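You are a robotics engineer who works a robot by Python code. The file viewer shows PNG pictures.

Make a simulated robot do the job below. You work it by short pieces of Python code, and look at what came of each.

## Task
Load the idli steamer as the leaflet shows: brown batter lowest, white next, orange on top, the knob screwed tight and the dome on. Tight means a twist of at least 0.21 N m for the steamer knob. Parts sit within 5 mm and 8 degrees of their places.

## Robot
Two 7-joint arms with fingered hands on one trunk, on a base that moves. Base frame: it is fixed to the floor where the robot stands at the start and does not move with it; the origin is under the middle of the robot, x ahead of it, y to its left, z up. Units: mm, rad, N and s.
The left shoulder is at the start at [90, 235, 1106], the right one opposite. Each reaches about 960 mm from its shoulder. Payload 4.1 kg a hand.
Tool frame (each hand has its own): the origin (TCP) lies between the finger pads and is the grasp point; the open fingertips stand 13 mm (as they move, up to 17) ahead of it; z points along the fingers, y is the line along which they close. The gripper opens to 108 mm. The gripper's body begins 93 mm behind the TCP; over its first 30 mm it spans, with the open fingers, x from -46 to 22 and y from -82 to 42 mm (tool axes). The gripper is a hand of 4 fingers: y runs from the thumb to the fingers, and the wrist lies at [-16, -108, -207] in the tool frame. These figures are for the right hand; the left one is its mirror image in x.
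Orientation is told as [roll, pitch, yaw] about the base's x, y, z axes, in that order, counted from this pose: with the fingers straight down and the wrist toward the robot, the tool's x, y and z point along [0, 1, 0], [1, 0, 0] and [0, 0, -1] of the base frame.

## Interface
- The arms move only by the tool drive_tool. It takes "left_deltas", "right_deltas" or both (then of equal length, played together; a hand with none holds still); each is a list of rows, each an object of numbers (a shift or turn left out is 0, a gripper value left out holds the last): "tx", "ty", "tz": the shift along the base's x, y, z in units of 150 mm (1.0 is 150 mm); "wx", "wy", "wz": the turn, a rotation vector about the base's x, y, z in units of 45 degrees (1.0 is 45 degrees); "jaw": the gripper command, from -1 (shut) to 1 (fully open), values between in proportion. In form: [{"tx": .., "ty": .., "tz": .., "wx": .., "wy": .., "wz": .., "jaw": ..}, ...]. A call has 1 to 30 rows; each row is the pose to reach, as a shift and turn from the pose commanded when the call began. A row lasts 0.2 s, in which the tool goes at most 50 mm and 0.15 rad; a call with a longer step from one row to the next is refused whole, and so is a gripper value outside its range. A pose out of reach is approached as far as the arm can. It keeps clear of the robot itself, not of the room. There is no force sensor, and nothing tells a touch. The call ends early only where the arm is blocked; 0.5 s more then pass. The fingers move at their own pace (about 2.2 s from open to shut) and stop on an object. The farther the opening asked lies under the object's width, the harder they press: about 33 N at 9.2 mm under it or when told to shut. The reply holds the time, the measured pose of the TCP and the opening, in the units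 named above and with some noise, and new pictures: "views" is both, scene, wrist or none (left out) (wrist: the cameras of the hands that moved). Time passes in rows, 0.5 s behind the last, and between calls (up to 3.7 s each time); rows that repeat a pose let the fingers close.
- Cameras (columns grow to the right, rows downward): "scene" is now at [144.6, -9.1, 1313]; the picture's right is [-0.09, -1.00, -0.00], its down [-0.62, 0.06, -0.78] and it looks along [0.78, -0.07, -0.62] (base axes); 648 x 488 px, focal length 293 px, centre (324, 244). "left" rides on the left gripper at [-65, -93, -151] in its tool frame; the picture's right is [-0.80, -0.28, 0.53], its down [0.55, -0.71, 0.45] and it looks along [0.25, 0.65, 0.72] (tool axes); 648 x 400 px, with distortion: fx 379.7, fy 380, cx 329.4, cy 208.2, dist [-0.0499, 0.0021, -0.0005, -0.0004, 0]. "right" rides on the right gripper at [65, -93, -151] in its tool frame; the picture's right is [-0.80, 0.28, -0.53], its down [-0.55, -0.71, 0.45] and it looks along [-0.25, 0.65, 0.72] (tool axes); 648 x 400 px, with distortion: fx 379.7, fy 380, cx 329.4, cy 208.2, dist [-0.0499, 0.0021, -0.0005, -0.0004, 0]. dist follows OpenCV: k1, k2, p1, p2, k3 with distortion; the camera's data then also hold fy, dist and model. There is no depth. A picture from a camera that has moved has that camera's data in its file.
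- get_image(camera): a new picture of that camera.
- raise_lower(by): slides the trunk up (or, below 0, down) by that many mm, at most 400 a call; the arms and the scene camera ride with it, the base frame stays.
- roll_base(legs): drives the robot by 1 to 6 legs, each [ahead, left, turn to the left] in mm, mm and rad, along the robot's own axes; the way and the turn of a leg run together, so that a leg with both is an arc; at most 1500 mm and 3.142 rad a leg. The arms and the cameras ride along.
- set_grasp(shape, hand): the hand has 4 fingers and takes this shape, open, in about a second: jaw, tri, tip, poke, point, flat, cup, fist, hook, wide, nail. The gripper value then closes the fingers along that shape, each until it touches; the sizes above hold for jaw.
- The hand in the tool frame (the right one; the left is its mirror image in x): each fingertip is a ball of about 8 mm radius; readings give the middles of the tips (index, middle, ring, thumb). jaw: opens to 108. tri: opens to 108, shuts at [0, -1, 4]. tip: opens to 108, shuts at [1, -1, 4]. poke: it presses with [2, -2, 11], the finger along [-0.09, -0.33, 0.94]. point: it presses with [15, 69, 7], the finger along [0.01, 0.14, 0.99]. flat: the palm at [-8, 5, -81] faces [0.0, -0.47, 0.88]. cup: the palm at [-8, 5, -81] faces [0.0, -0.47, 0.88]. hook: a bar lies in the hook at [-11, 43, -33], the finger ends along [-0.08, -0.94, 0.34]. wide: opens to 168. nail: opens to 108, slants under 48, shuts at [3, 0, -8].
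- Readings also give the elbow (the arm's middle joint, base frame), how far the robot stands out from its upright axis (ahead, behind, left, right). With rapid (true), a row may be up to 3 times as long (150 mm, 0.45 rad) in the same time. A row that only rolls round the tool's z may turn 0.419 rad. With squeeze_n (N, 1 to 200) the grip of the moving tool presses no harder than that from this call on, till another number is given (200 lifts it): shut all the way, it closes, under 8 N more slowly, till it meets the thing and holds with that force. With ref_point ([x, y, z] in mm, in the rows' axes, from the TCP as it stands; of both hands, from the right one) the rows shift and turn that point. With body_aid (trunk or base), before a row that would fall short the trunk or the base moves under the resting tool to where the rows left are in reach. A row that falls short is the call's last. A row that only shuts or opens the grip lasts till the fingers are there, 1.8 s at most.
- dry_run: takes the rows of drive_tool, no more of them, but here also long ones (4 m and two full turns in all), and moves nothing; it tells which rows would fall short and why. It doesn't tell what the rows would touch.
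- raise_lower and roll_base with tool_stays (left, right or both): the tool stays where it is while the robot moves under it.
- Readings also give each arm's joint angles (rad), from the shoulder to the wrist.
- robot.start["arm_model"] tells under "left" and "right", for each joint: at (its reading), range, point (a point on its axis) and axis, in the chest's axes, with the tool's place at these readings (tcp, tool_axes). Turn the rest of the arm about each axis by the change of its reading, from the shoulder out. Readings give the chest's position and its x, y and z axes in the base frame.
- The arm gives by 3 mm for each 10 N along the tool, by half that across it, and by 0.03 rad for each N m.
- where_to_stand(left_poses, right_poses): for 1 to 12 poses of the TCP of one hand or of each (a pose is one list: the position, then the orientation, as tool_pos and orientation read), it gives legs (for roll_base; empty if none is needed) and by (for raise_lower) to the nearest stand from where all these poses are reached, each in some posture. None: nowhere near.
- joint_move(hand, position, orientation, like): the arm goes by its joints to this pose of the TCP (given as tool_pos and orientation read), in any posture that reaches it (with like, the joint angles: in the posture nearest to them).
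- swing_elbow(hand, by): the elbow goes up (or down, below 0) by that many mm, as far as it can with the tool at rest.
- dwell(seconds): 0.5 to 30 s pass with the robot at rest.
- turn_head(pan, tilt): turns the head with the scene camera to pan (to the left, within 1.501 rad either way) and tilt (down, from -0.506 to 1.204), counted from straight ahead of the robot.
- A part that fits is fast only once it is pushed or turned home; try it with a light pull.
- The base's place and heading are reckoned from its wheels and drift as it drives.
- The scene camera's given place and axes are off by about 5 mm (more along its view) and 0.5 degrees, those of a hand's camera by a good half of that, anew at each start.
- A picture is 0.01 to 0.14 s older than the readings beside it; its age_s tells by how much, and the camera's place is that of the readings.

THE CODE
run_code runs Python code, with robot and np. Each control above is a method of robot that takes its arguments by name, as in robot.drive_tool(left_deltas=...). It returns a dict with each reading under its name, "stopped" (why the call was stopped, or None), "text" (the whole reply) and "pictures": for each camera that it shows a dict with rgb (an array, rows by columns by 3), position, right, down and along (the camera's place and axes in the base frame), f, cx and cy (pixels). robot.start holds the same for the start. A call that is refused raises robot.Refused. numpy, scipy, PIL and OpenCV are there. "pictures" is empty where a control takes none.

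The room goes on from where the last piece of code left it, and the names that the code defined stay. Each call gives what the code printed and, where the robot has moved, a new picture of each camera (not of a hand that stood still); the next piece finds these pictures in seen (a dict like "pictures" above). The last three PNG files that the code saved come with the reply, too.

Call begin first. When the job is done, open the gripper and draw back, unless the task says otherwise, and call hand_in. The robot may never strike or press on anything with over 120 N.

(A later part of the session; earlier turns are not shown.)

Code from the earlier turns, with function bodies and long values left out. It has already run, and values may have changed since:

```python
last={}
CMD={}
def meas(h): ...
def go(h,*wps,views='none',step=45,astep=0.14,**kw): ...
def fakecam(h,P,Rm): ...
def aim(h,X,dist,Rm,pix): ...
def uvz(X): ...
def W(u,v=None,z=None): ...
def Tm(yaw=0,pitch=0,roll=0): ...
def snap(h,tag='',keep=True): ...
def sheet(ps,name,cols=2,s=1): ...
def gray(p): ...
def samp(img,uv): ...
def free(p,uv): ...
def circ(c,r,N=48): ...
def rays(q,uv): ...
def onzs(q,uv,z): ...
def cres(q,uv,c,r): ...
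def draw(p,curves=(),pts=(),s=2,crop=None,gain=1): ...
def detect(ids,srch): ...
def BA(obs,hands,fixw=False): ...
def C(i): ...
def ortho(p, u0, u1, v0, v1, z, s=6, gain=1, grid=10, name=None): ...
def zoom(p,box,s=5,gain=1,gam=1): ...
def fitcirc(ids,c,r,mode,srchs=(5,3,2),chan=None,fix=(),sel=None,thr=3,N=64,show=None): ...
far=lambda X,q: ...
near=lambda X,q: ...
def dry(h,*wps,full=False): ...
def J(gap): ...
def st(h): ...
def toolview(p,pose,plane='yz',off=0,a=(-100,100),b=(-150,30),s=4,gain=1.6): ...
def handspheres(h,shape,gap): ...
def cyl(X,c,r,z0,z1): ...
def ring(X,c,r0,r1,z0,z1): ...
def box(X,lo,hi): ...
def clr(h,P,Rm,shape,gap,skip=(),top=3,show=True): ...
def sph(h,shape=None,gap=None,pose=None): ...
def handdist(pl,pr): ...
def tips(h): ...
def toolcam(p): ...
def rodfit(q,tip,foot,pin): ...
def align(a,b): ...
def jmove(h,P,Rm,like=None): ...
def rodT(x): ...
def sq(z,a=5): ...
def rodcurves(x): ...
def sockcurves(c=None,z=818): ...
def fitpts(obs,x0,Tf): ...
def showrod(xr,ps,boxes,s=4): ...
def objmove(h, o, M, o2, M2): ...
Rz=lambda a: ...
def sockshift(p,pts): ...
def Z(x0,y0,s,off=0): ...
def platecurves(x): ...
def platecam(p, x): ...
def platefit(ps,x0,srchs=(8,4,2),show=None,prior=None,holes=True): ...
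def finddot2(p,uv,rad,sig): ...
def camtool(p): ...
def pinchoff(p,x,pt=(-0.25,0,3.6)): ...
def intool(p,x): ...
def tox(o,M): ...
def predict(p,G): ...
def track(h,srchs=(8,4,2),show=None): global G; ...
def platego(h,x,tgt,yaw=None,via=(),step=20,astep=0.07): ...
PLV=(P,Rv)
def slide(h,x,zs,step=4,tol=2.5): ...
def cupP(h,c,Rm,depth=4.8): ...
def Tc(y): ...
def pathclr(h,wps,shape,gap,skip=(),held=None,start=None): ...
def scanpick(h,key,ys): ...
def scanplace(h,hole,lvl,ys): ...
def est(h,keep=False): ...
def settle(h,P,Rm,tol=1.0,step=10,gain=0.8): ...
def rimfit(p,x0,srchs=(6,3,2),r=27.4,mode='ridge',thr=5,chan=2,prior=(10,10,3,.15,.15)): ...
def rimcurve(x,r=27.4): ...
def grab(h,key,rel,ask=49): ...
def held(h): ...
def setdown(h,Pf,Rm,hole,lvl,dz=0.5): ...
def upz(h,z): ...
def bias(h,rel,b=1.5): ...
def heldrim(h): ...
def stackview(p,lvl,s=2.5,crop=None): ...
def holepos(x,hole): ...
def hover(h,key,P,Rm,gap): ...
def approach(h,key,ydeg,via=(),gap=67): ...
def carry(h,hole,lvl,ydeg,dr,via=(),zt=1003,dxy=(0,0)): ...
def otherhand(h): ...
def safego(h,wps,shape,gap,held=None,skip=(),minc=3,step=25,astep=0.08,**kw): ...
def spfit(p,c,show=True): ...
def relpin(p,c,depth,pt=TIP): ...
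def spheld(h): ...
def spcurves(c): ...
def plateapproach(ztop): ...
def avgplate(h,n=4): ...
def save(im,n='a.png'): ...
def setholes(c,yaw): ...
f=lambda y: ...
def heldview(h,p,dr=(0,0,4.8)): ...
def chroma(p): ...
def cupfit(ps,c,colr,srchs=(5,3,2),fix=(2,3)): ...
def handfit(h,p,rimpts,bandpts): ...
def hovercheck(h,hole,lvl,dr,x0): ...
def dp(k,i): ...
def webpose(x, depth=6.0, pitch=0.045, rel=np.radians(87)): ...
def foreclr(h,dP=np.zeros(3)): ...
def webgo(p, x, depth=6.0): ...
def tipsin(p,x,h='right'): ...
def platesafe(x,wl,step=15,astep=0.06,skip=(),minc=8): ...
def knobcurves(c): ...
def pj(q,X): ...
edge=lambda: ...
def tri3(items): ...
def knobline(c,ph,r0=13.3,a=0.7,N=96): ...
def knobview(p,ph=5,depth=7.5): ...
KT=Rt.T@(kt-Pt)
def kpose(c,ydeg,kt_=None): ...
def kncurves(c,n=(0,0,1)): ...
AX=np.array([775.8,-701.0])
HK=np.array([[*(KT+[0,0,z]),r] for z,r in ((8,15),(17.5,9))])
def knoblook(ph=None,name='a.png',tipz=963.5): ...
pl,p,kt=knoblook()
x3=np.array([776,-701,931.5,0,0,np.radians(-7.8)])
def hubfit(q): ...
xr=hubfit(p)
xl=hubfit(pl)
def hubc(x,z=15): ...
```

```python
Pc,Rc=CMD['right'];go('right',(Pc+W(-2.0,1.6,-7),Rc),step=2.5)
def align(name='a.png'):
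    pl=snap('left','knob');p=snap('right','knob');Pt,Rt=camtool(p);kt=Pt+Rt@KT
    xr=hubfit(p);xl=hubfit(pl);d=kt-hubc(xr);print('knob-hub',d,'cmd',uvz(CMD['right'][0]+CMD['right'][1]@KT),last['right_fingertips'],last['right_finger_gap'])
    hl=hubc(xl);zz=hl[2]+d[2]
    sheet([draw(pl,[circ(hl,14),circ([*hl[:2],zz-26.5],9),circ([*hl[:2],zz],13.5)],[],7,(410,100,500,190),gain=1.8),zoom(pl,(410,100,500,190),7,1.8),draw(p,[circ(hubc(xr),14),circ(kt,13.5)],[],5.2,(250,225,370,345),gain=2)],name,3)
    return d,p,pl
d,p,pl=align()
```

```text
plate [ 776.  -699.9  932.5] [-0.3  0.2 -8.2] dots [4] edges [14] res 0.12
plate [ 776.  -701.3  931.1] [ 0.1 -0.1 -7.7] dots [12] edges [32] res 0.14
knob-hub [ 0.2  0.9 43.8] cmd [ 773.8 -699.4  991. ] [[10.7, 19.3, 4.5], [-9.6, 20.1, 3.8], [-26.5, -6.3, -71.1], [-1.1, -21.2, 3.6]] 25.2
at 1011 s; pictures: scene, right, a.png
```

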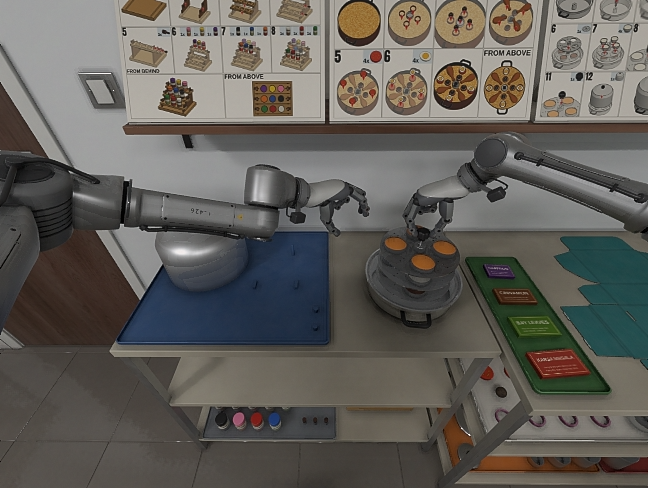

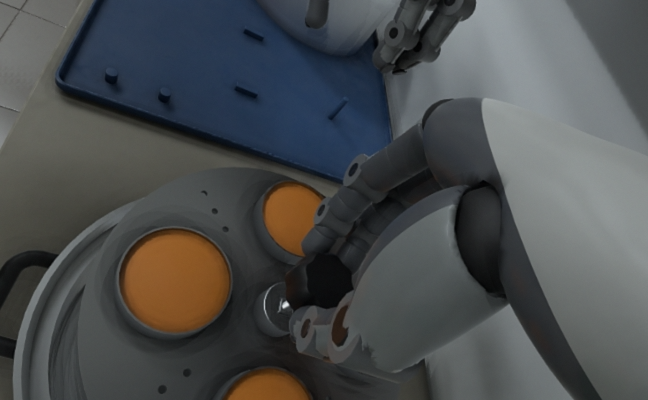

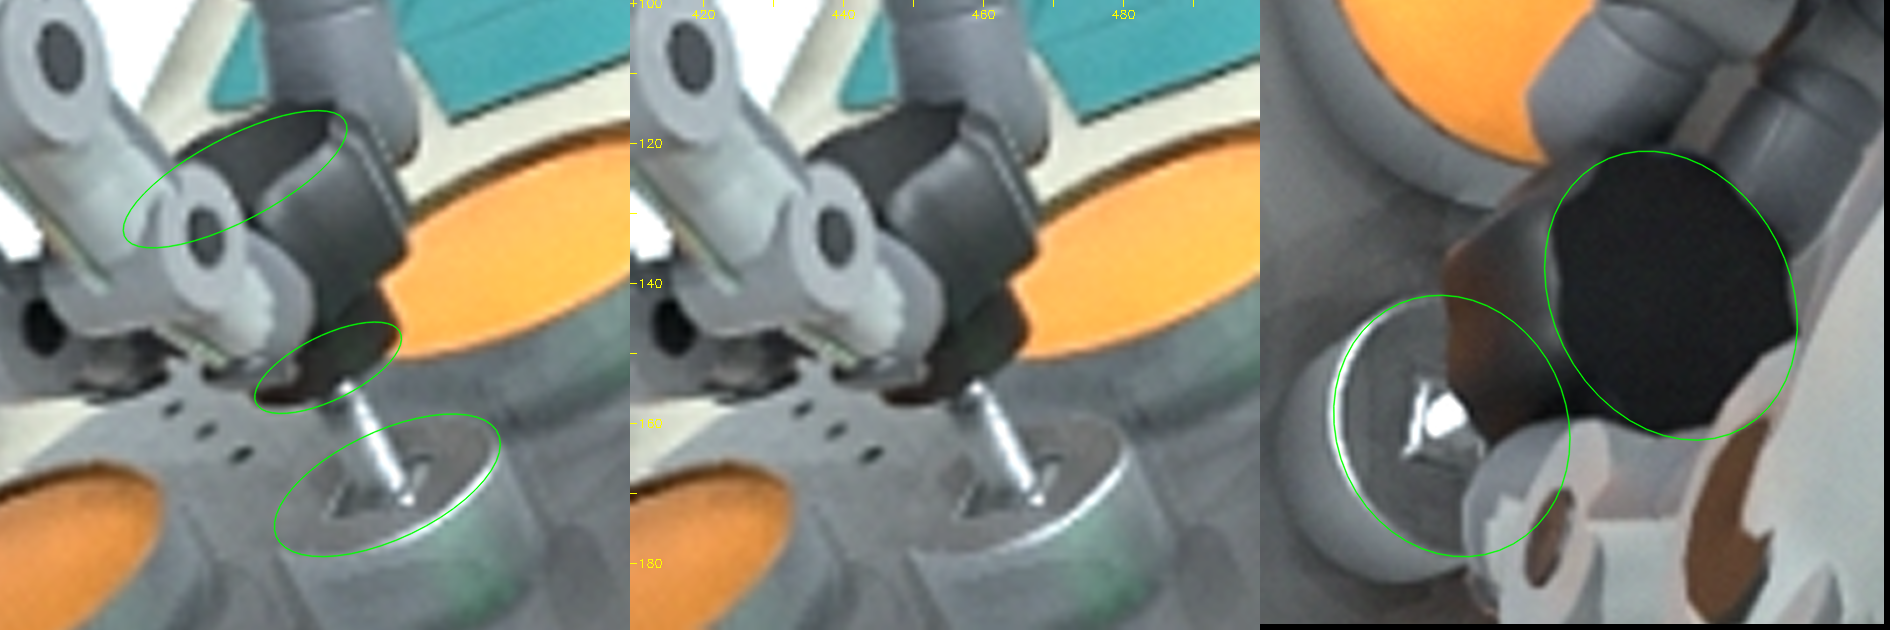

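```python
Pc,Rc=CMD['right'];Pc=Pc+W(-0.2,-0.5,0);ims=[]
for k in (1,2,3):
    go('right',(Pc+W(0,0,-2.5*k),Rc),step=1.3);pl=snap('left','knob');p=snap('right','knob');st('right');print(last['right_fingertips'])
    ims+=[draw(pl,[circ([*AX,946.3],14),circ([*AX,991.5-2.5*k-26.5],9),circ([*AX,991.5-2.5*k],13.5)],[],6,(410,100,500,190),gain=1.8),zoom(p,(270,230,370,330),5.4,2.2)]
sheet(ims[0::2]+ims[1::2],'a.png',3)
```

```text
right uvz [ 773.6 -701.9  985.9] err [ 1.1 -0.3  1.2] rot [-0.1  0.1 -0.3] gap 25.2 q [1.19, 1.08, -1.03, 1.6, 1.83, -1.05, -0.51] elb [ 434. -960. 1198.]
[[10.7, 19.3, 4.5], [-9.6, 20.1, 3.8], [-26.5, -6.3, -71.1], [-1.1, -21.2, 3.6]]
right uvz [ 774.7 -702.1  983.7] err [ 2.2 -0.5  1.5] rot [-0.1  0.1 -0.3] gap 24.1 q [1.19, 1.08, -1.03, 1.6, 1.83, -1.05, -0.52] elb [ 436. -961. 1193.]
[[10.7, 19.3, 4.5], [-9.6, 20.1, 3.8], [-26.5, -6.3, -71.1], [-1.1, -21.2, 3.6]]
right uvz [ 773.8 -702.3  982.4] err [ 1.3 -0.7  2.7] rot [-0.1  0.1 -0.3] gap 26.0 q [1.19, 1.08, -1.03, 1.6, 1.83, -1.05, -0.52] elb [ 436. -962. 1194.]
[[10.7, 19.3, 4.5], [-10.6, 19.9, 3.6], [-26.5, -6.3, -71.1], [-1.0, -20.2, 3.2]]
at 1014 s; pictures: scene, right, a.png
```

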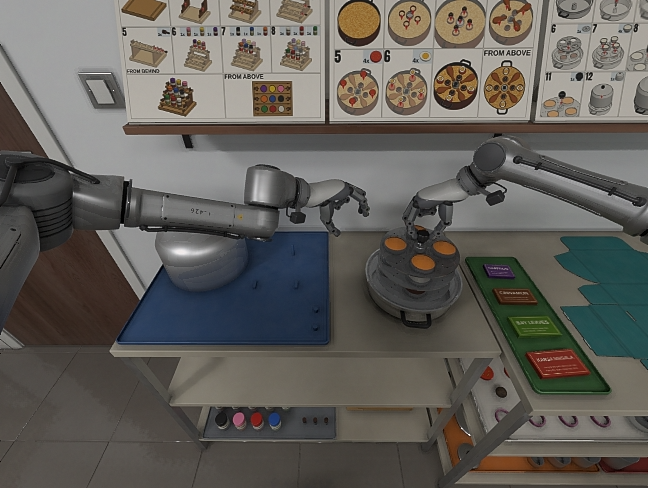

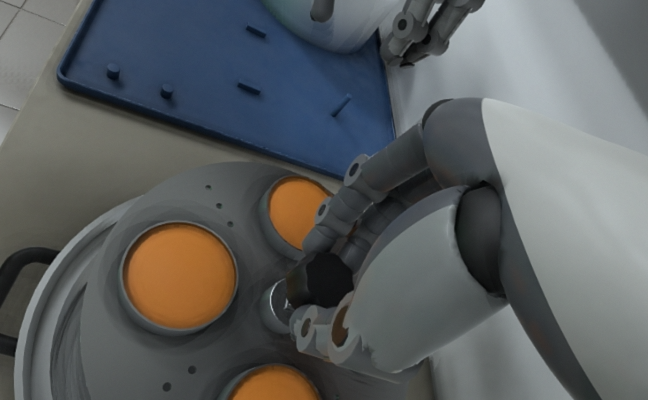

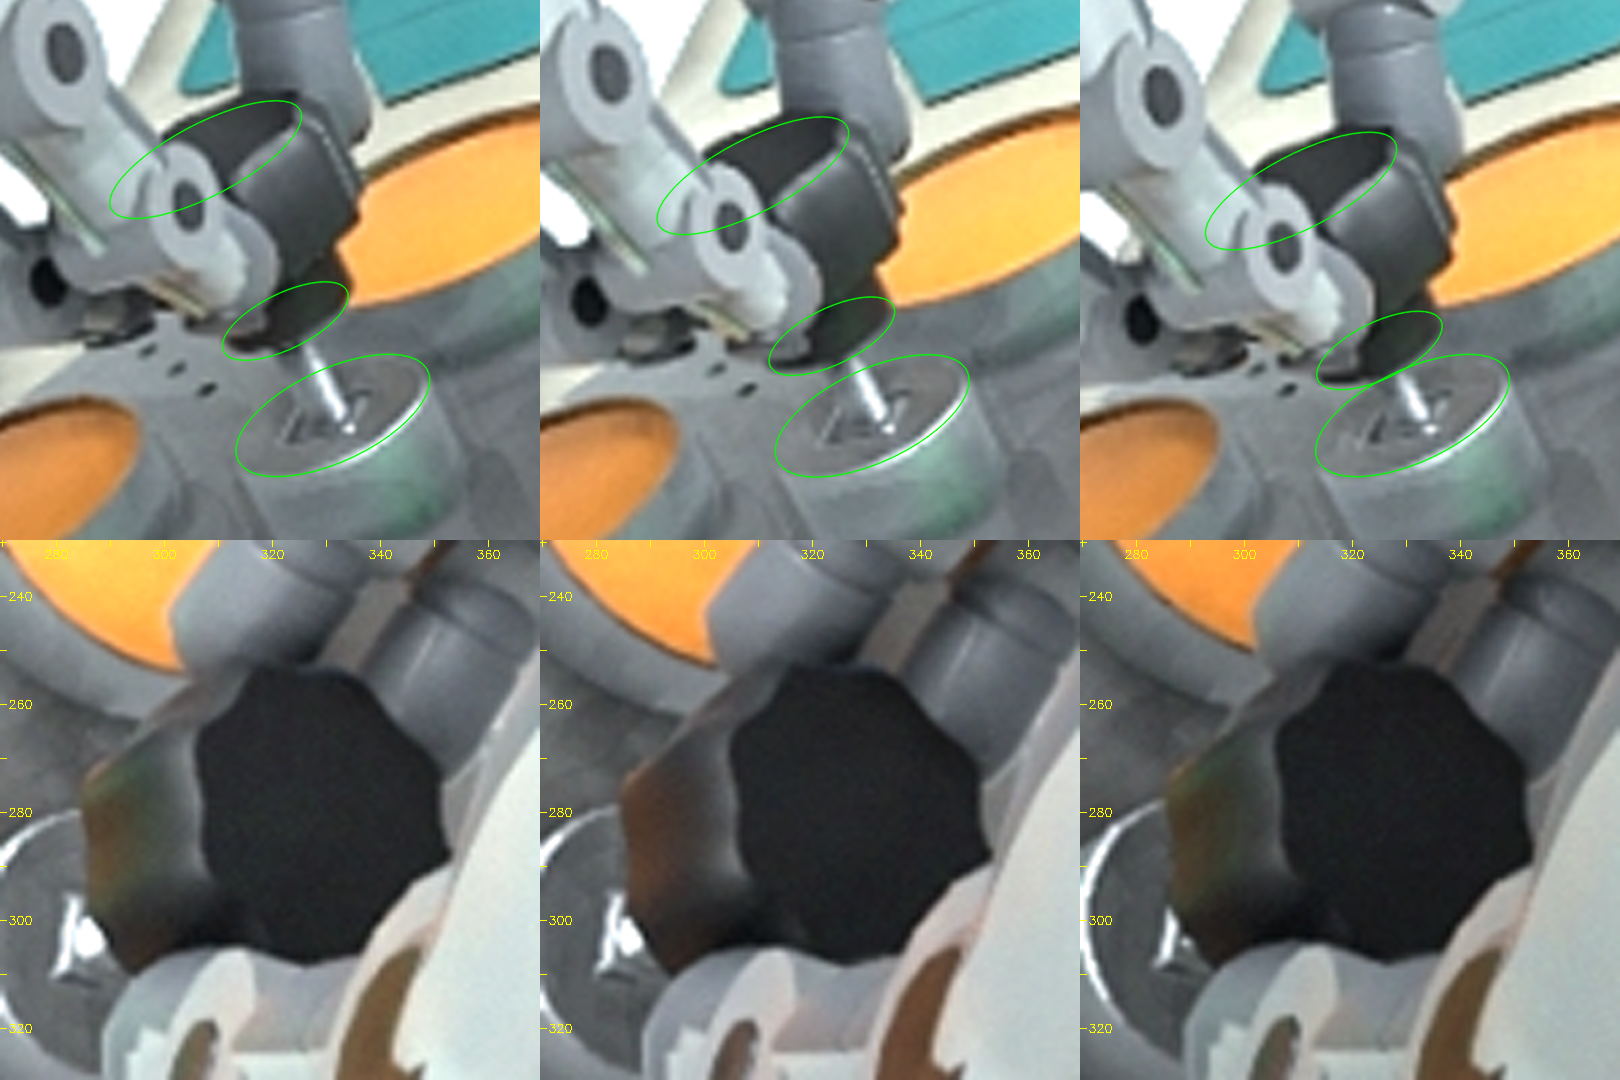

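```python
ims=[draw(pl,[circ([*AX,946.3],14),circ([*AX,984.5-26.5],9),circ([*AX,984.5],13.5)],[],8,(420,105,490,185),gain=1.8),zoom(p,(280,240,360,320),7,2.2)]
go('right',(CMD['right'][0]+W(0,0,-2),Rc),step=1);pl=snap('left','knob');p=snap('right','knob');st('right');print(last['right_fingertips'])
ims+=[draw(pl,[circ([*AX,946.3],14),circ([*AX,984.5-26.5],9),circ([*AX,984.5],13.5)],[],8,(420,105,490,185),gain=1.8),zoom(p,(280,240,360,320),7,2.2)]
sheet(ims[0::2]+ims[1::2],'a.png',2)
```

```text
right uvz [ 774.4 -699.8  978.6] err [2.  1.8 0.9] rot [-0.1  0.1 -0.3] gap 24.6 q [1.18, 1.08, -1.04, 1.6, 1.82, -1.04, -0.52] elb [ 436. -960. 1192.]
[[8.6, 19.2, 3.5], [-9.7, 19.8, 4.2], [-26.5, -6.3, -71.1], [-1.2, -20.7, 2.6]]
at 1015 s; pictures: scene, a.png
```

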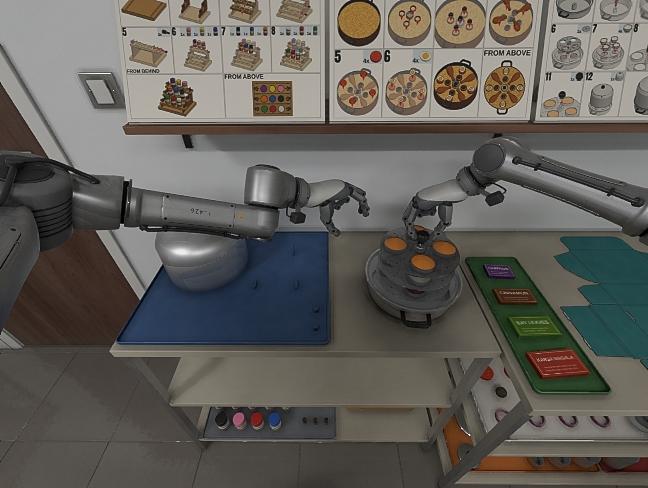

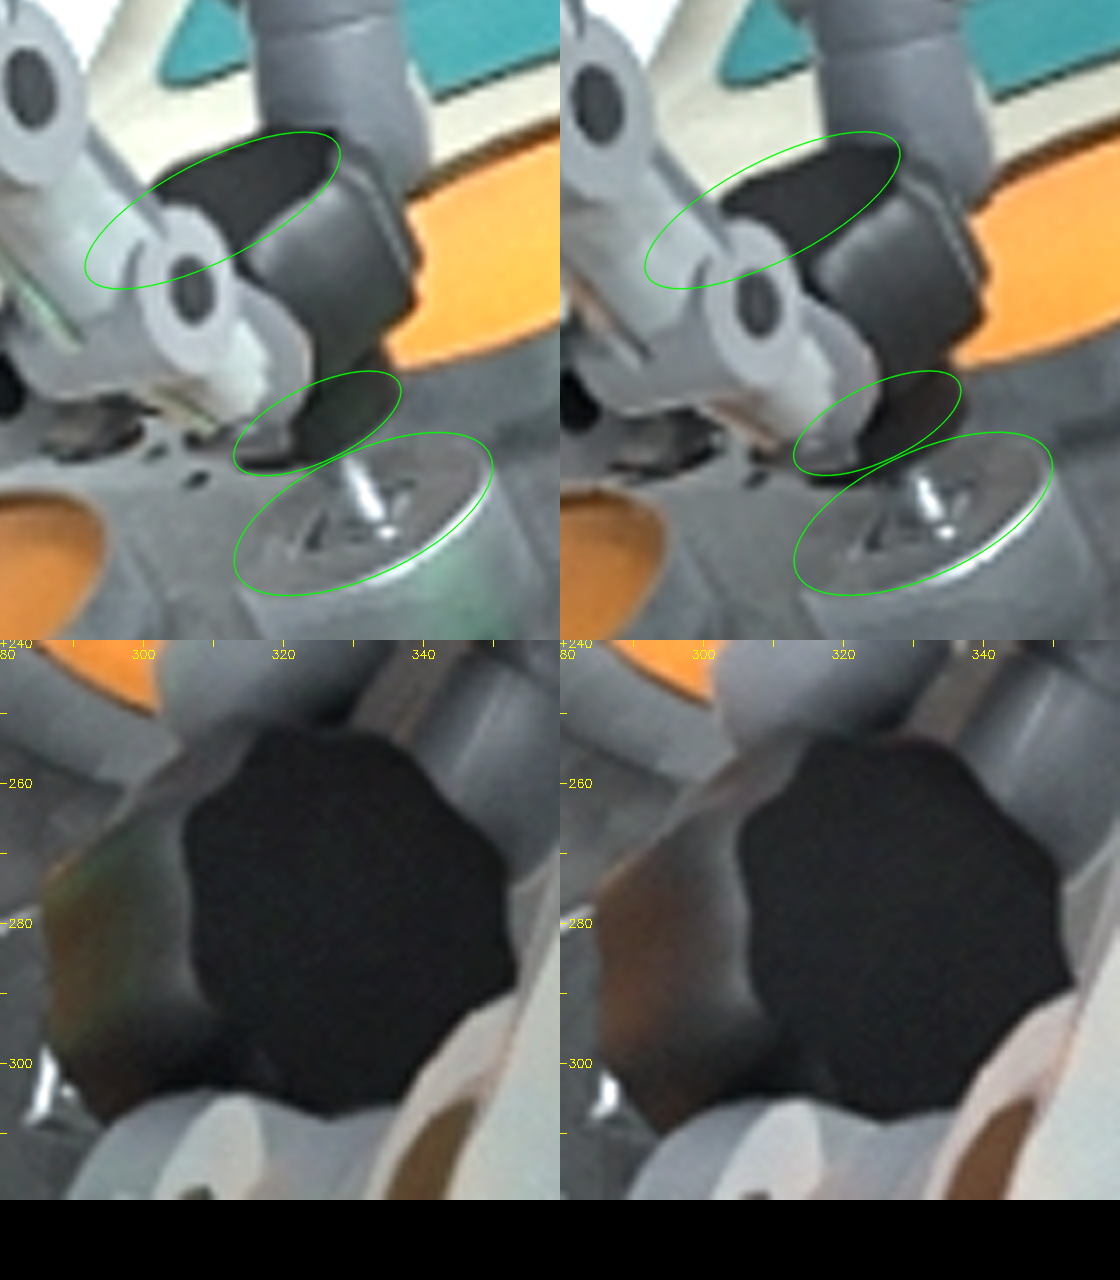

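```python
def shift_along(a,b,box,dv,rng=np.arange(-1.5,4.01,0.05)):
    ga,gb=gray(a),gray(b);xs,ys=np.meshgrid(np.arange(box[0],box[2],0.5),np.arange(box[1],box[3],0.5));U=np.stack([xs,ys],-1)
    A=samp(ga,U);e=[np.mean((samp(gb,U+dv*t)-A-np.mean(samp(gb,U+dv*t)-A))**2) for t in rng];return rng[int(np.argmin(e))]
dv=(pj(pl,[*AX,964])-pj(pl,[*AX,965]))[0];print(dv)
zk=983.0;ims=[]
for k in range(5):
    prev=pl;go('right',(CMD['right'][0]+W(0,0,-1.5),Rc),step=0.8);pl=snap('left','knob');p=snap('right','knob')
    o=dv*(983-zk);s1=shift_along(prev,pl,np.array([452,120,468,143])+np.r_[o,o],dv);s2=shift_along(prev,pl,np.array([436,134,450,152])+np.r_[o,o],dv)
    zk-=s1;print('knob moved %.2f finger moved %.2f'%(s1,s2),'zk %.1f'%zk,uvz(meas('right')[0]-CMD['right'][0]),last['right_fingertips'])
    ims.append(draw(pl,[circ([*AX,946.3],14),circ([*AX,zk-26.5],9)],[],7,(420,110,495,190),gain=1.8))
    if s1<0.6: break
sheet(ims+[zoom(p,(280,240,360,320),7,2.2)],'a.png',3)
```

```text
[0.5 1. ]
knob moved 1.90 finger moved 2.70 zk 981.1 [0.7 0.1 0.7] [[9.8, 18.8, 4.4], [-10.1, 20.0, 3.1], [-26.5, -6.3, -71.1], [-1.2, -19.9, 2.7]]
knob moved 1.95 finger moved 2.00 zk 979.1 [ 0.7 -0.1  0. ] [[9.8, 18.8, 4.4], [-9.1, 20.6, 4.1], [-26.5, -6.3, -71.1], [-1.2, -19.9, 2.7]]
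knob moved 1.60 finger moved 1.50 zk 977.5 [ 1.5 -0.7  0.3] [[9.3, 19.2, 4.3], [-9.1, 20.6, 4.1], [-26.5, -6.3, -71.1], [-1.2, -19.9, 2.7]]
knob moved 1.45 finger moved 1.75 zk 976.1 [2.  0.3 0.3] [[9.3, 19.2, 4.3], [-10.7, 20.5, 2.8], [-26.5, -6.3, -71.1], [-0.6, -20.6, 2.7]]
knob moved 0.30 finger moved 0.85 zk 975.8 [1.5 0.1 1.6] [[10.5, 19.3, 3.8], [-8.8, 19.7, 2.4], [-26.5, -6.3, -71.1], [-1.0, -19.7, 2.8]]
at 1019 s; pictures: scene, right, a.png
```

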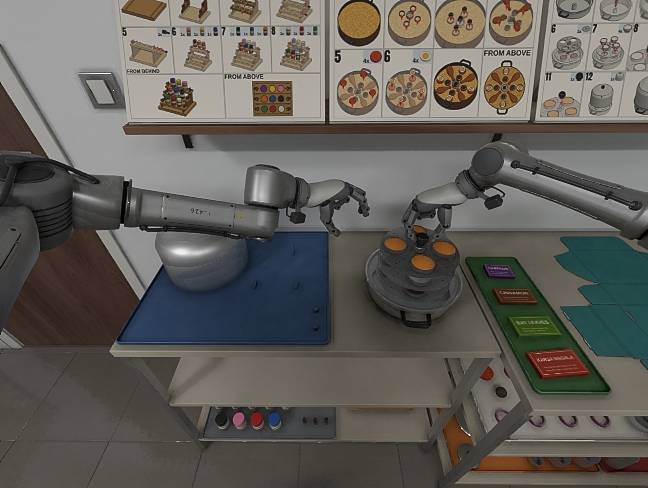

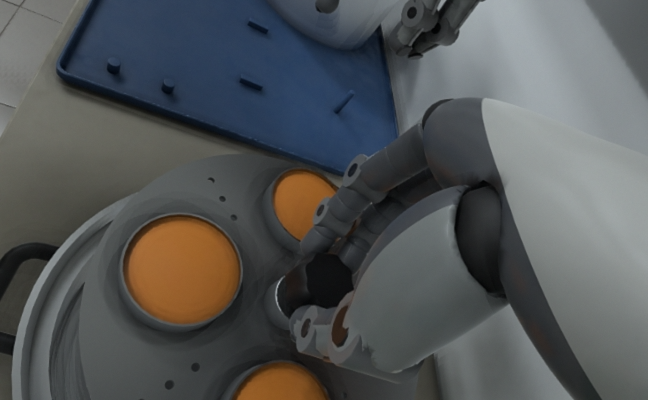

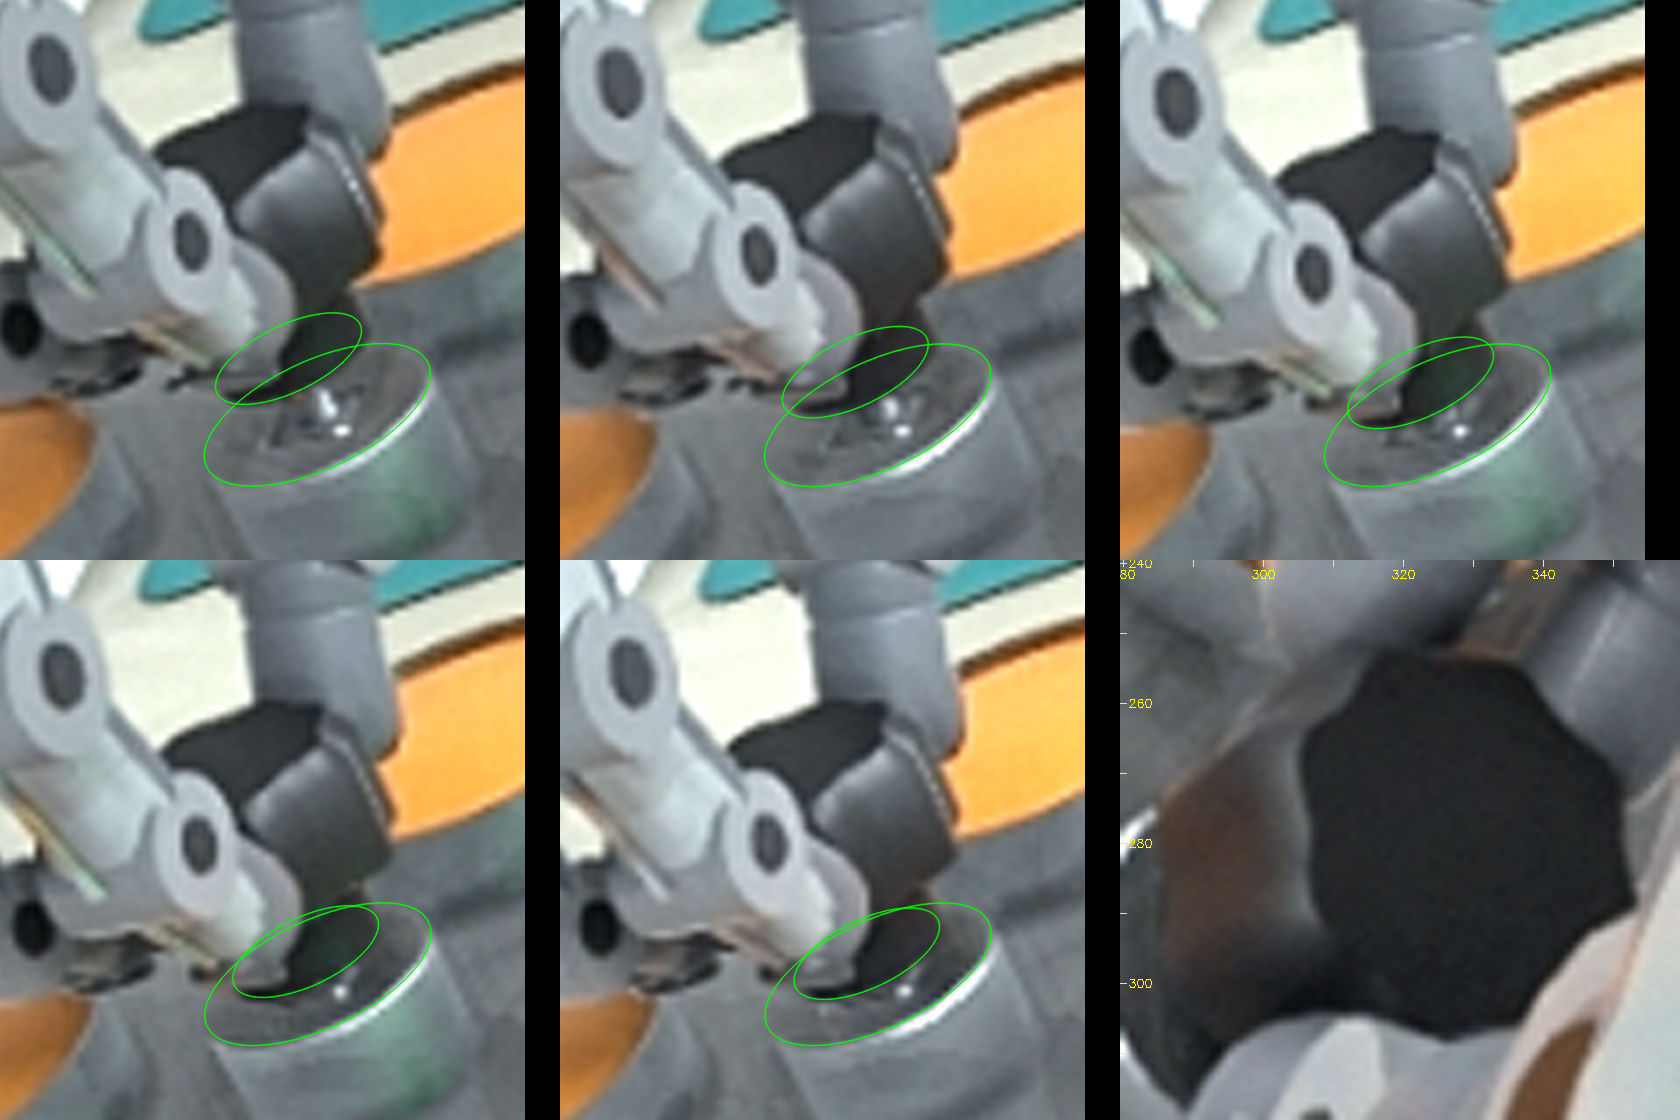

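```python
KC=uvz(CMD['right'][0]+CMD['right'][1]@KT);print(KC)
def turnrows(c,y0,y1,dz=0,dy=6):
    N=max(1,int(np.ceil(abs(y1-y0)/dy)));return [kpose(np.array(c)+[0,0,dz*i/N],y0+(y1-y0)*i/N) for i in range(1,N+1)]
def status(show=True):
    pl=snap('left','knob');p=snap('right','knob');Pt,Rt=camtool(p);kt=Pt+Rt@KT
    xl=hubfit(pl);print('   hand axis',kt,'readings',uvz(meas('right')[0]+meas('right')[1]@KT),last['right_fingertips'],last['right_finger_gap'])
    return pl,p,xl
ims=[];y0=68;c=KC.copy()
for y1 in (35,0,-30):
    go('right',*turnrows(c,y0,y1,-0.15));c[2]-=0.15;y0=y1
    pl,p,xl=status();ims+=[draw(pl,[circ([*AX,946.3],14),circ([*AX,975.8-26.5],9)],[],7,(420,110,495,190),gain=1.8),zoom(p,(270,230,370,330),5.5,2.2)]
sheet(ims[0::2]+ims[1::2],'a.png',3)
```

```text
[ 773.6 -699.9  974. ]
plate [ 774.6 -700.5  931.1] [-0.1 -0.6 -8.3] dots [11] edges [33] res 0.17
   hand axis [ 772.9 -700.7  977.4] readings [ 774.5 -700.4  975.1] [[9.2, 18.4, 4.4], [-10.1, 20.3, 3.8], [-26.5, -6.3, -71.1], [-2.1, -20.5, 3.2]] 24.6
plate [ 775.3 -701.   930.8] [-0.5 -0.6 -9.3] dots [12] edges [31] res 0.29
   hand axis [ 774.9 -700.5  975.8] readings [ 774.8 -700.5  976.2] [[10.2, 18.4, 4.3], [-9.0, 20.3, 3.9], [-26.5, -6.3, -71.1], [-0.4, -19.4, 2.9]] 25.6
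plate [ 775.  -699.2  931.2] [-0.7 -0.3 -9.9] dots [12] edges [30] res 0.20
   hand axis [ 774.  -700.   976.2] readings [ 775.6 -699.8  975.8] [[10.2, 18.4, 4.3], [-9.0, 20.3, 3.9], [-26.5, -6.3, -71.1], [-0.4, -19.4, 2.9]] 25.6
at 1024 s; pictures: scene, right, a.png
```

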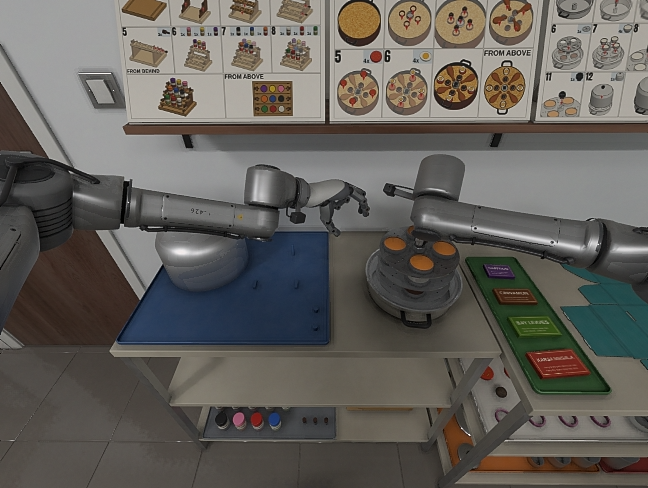

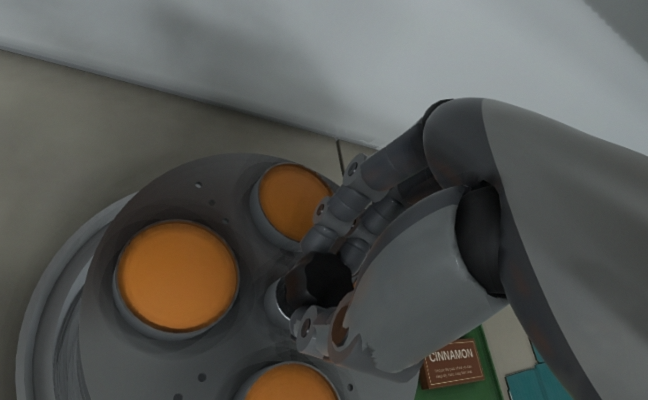

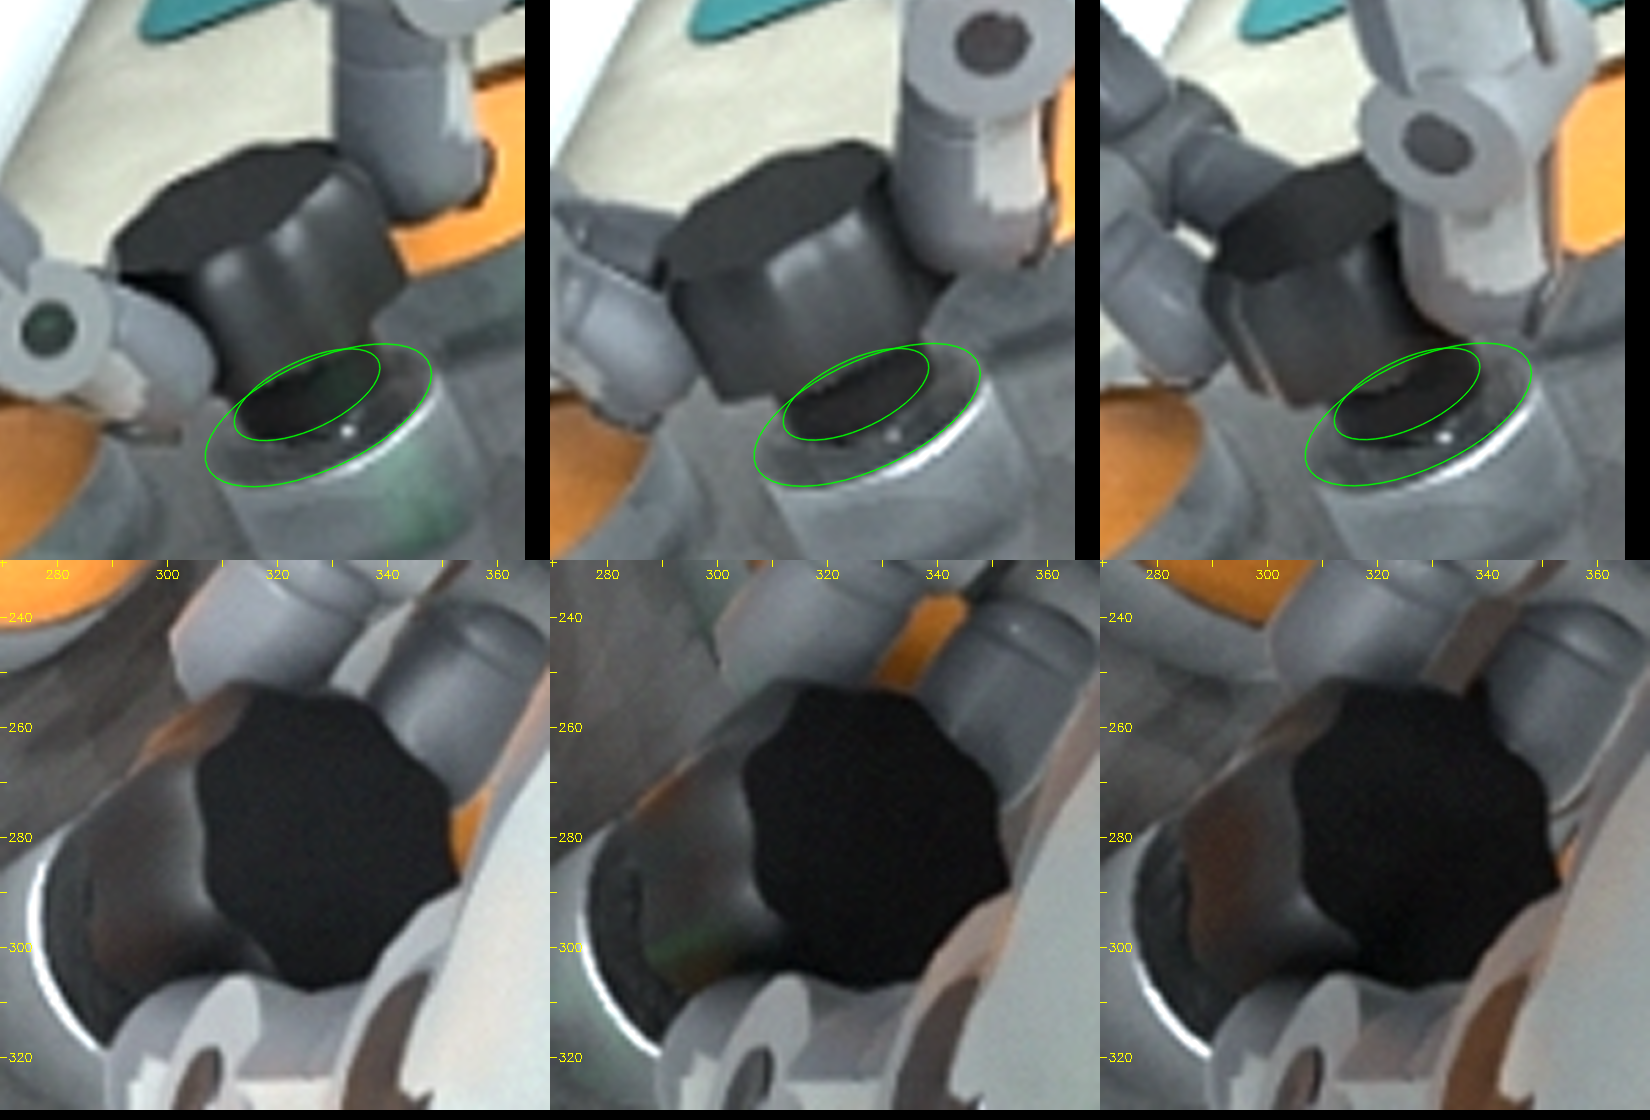

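```python
c=c+[0.7,-0.7,0.5];TOT=98
def stroke(ask=22,y0=60,y1=-30,stops=1,dz=-0.25):
    global TOT
    yc=np.degrees(np.arctan2(*uvz(CMD['right'][1][:,1])[1::-1]))
    go('right',(None,None,J(40)))
    go('right',*turnrows(c,yc,y0,0,7.5));pl0=snap('left','knob')
    go('right',(None,None,J(ask)));p0=snap('right','knob');print('   grip',last['right_fingertips'],last['right_finger_gap'])
    out=[]
    ys=np.linspace(y0,y1,stops+1)
    for a,b in zip(ys[:-1],ys[1:]):
        go('right',*turnrows(c,a,b,dz/stops));c[2]+=dz/stops;TOT+=a-b;print('TOT',TOT,end=' ');out.append(status())
    return pl0,p0,out
def lview(pl,zb=949.3): return draw(pl,[circ([*AX,946.3],14),circ([*AX,zb],9)],[],6,(420,110,495,190),gain=1.8)
ims=[]
for k in range(2):
    pl0,p0,out=stroke();ims+=[lview(pl0),zoom(p0,(270,230,370,330),4.6,2.2),lview(out[-1][0]),zoom(out[-1][1],(270,230,370,330),4.6,2.2)]
sheet(ims,'a.png',4)
```

```text
grip [[9.1, 18.6, 3.9], [-10.0, 20.8, 4.2], [-26.5, -8.4, -65.5], [-1.2, -19.0, 1.6]] 25.8
TOT 188.0 plate [ 775.4 -700.1  931.1] [ -0.2  -0.2 -10.8] dots [12] edges [33] res 0.14
   hand axis [ 775.2 -699.8  975.1] readings [ 775.1 -699.7  974.8] [[9.7, 18.8, 3.9], [-10.1, 20.1, 4.1], [-27.0, -4.2, -70.9], [-0.1, -19.6, 2.5]] 26.4
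   grip [[10.0, 19.2, 4.5], [-10.0, 19.0, 3.8], [-27.4, -6.4, -64.0], [-1.4, -21.4, 3.9]] 23.5
TOT 278.0 plate [ 775.7 -699.2  930.8] [ -0.4  -0.4 -11.5] dots [12] edges [36] res 0.23
   hand axis [ 774.6 -699.8  975.5] readings [ 775.6 -700.5  975.7] [[10.0, 19.2, 4.5], [-10.0, 19.0, 3.8], [-27.9, -4.5, -71.3], [-1.4, -21.4, 3.9]] 25.5
at 1043 s; pictures: scene, a.png
```

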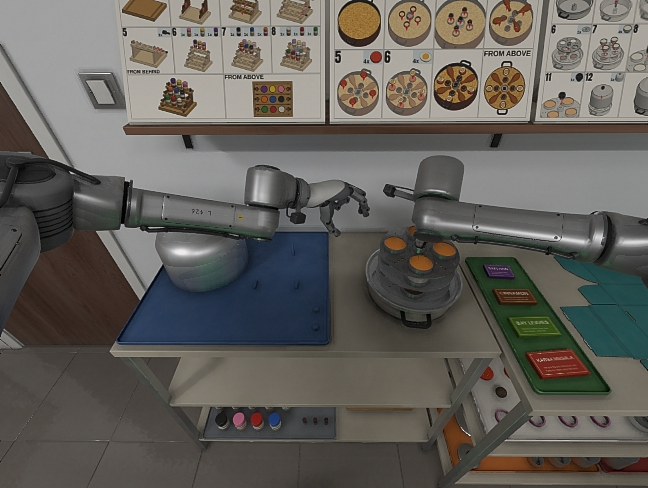

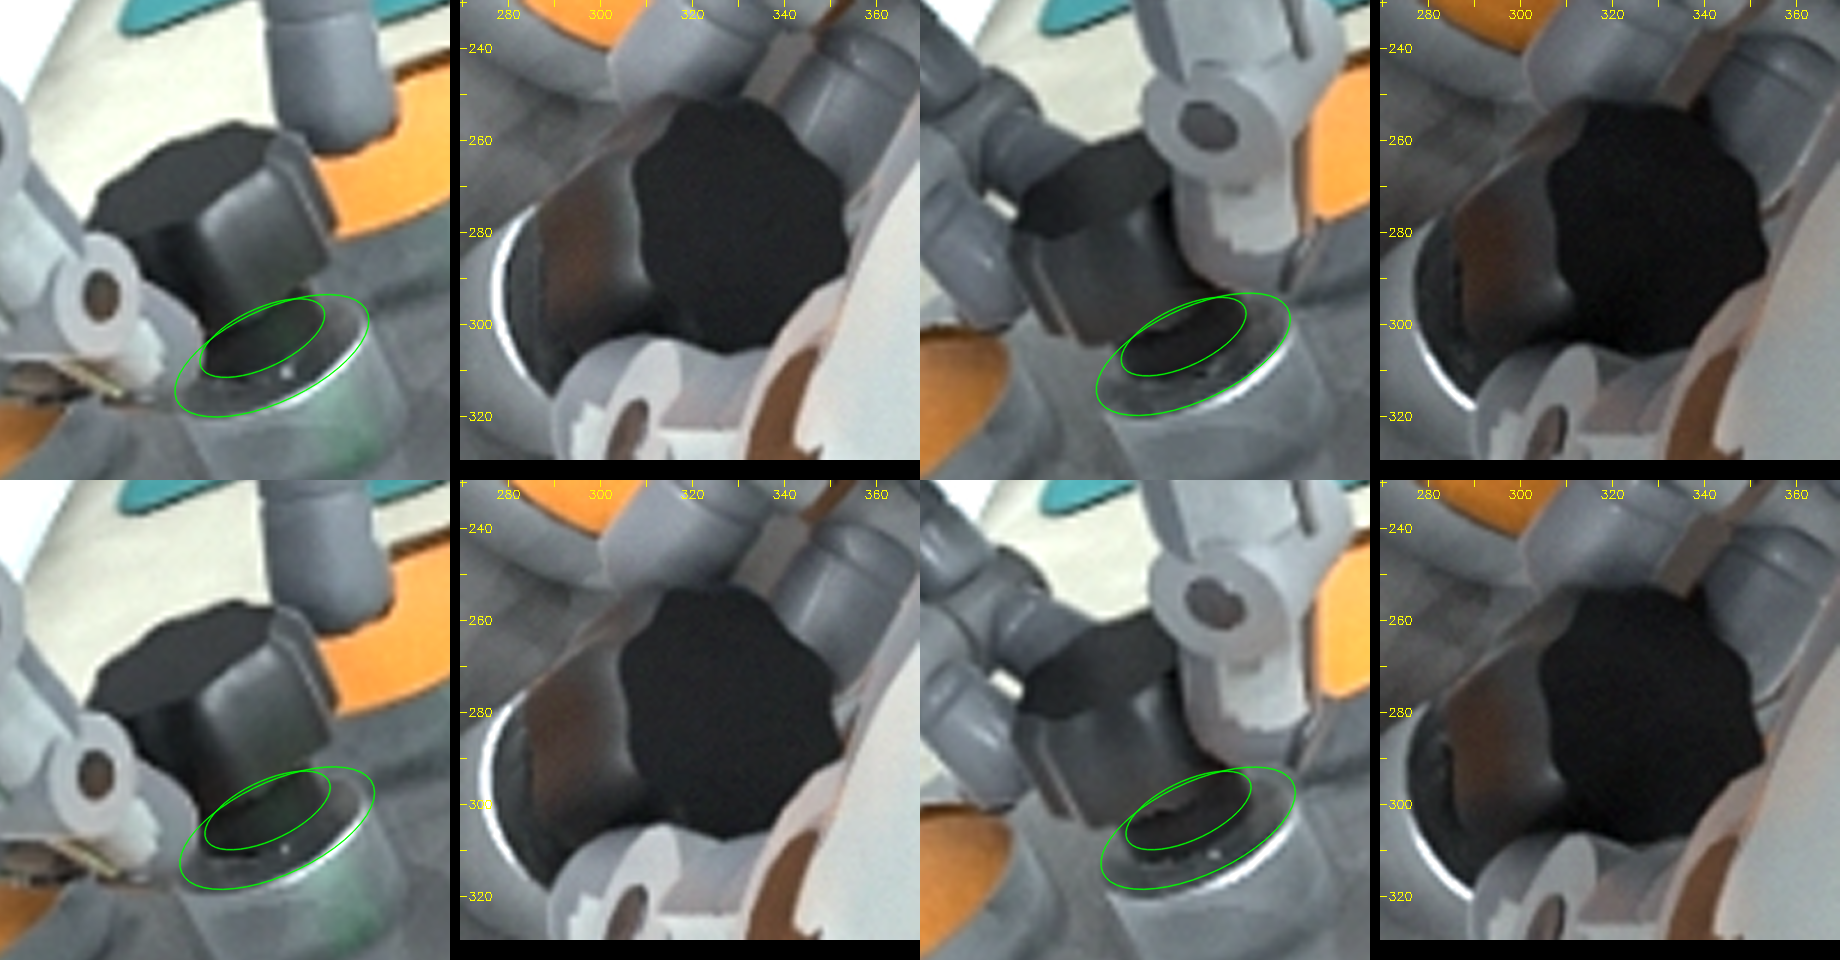

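```python
import inspect
pl0,p0,out=stroke(stops=2)
pl,p,xl=out[-1]
sheet([lview(pl0),lview(pl)]+[zoom(q,(250,200,410,350),3,gain=2.2) for q in (p0,p)],'a.png')
```

```text
grip [[9.9, 17.5, 3.8], [-10.7, 18.7, 4.4], [-26.8, -6.8, -65.1], [-0.8, -21.4, 2.8]] 23.6
TOT 323.0 plate [ 774.7 -701.4  930.5] [  0.2  -1.  -11.1] dots [12] edges [33] res 0.27
   hand axis [ 774.9 -699.5  974.8] readings [ 775.  -702.3  975.9] [[9.3, 18.8, 3.7], [-10.1, 18.9, 5.0], [-27.3, -4.4, -70.9], [-1.2, -22.2, 3.0]] 24.7
TOT 368.0 plate [ 775.2 -699.6  930.7] [ -0.1  -0.6 -11.2] dots [12] edges [37] res 0.24
   hand axis [ 773.8 -699.5  975.4] readings [ 776.9 -702.1  973.9] [[9.3, 18.8, 3.7], [-10.1, 18.9, 5.0], [-27.3, -4.4, -70.9], [-1.2, -22.2, 3.0]] 24.6
at 1053 s; pictures: scene, a.png
```

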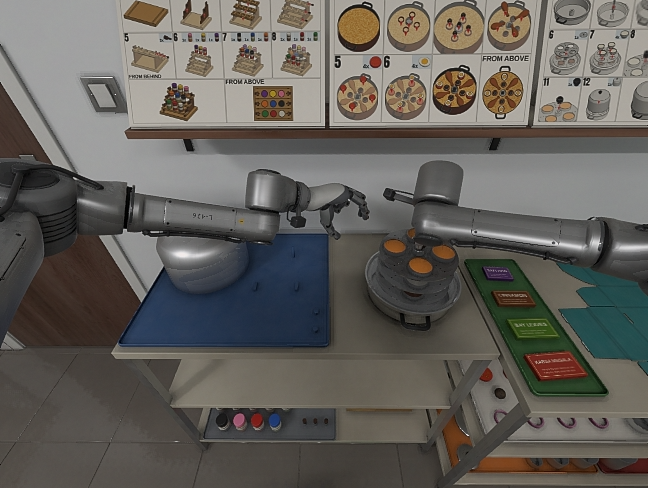

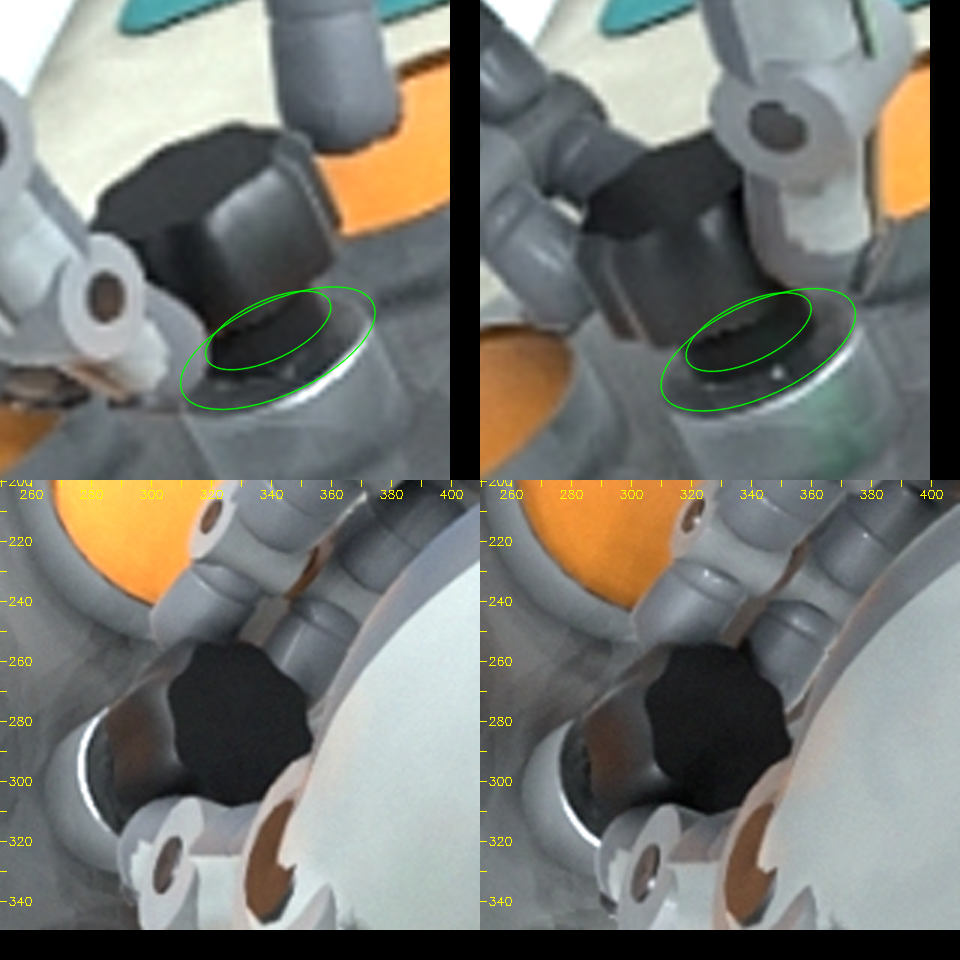

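```python
SIDE=[pl0]
ims=[]
for k in range(2):
    pl0,p0,out=stroke(stops=2);SIDE.append(pl0)
    pl,p,xl=out[-1]
    ims+=[lview(pl0),zoom(p0,(250,200,400,350),3,gain=2.2),zoom(p,(250,200,400,350),3,gain=2.2)]
sheet(ims,'a.png',cols=3)
```

```text
grip [[10.0, 19.1, 3.1], [-9.9, 18.9, 3.9], [-26.8, -8.0, -63.1], [-1.2, -20.3, 2.9]] 24.9
TOT 413.0 plate [ 776.1 -703.1  930.9] [ -0.9  -2.4 -11.8] dots [12] edges [31] res 1.03
   hand axis [ 775.3 -699.7  973.5] readings [ 776.3 -699.8  975.1] [[10.0, 17.5, 3.2], [-9.3, 18.4, 4.8], [-26.7, -4.1, -70.9], [-0.8, -21.7, 2.9]] 24.3
TOT 458.0 plate [ 775.9 -699.6  930.6] [ -0.4  -0.4 -11.8] dots [12] edges [35] res 0.23
   hand axis [ 774.5 -700.5  975.7] readings [ 776.1 -702.2  974.5] [[10.3, 18.6, 4.0], [-9.3, 18.4, 4.8], [-26.7, -4.1, -70.9], [-0.9, -21.2, 3.2]] 23.6
   grip [[11.0, 17.7, 3.6], [-9.5, 19.0, 4.0], [-26.9, -6.9, -64.0], [-0.9, -21.1, 3.6]] 24.5
TOT 503.0 plate [ 775.2 -701.4  930.3] [ -0.1  -1.  -11. ] dots [12] edges [33] res 0.35
   hand axis [ 775.7 -700.7  975.6] readings [ 774.6 -702.7  975.8] [[9.7, 19.2, 5.0], [-8.1, 18.8, 5.4], [-27.1, -3.8, -70.7], [0.2, -21.9, 3.2]] 23.6
TOT 548.0 plate [ 775.5 -699.8  930.5] [ -0.7  -0.9 -10.9] dots [12] edges [34] res 0.35
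   hand axis [ 775.6 -701.8  975.3] readings [ 777.3 -701.3  973.8] [[9.7, 19.2, 5.0], [-8.1, 18.8, 5.4], [-27.1, -3.8, -70.7], [0.2, -21.9, 3.2]] 24.0
at 1073 s; pictures: scene, a.png
```

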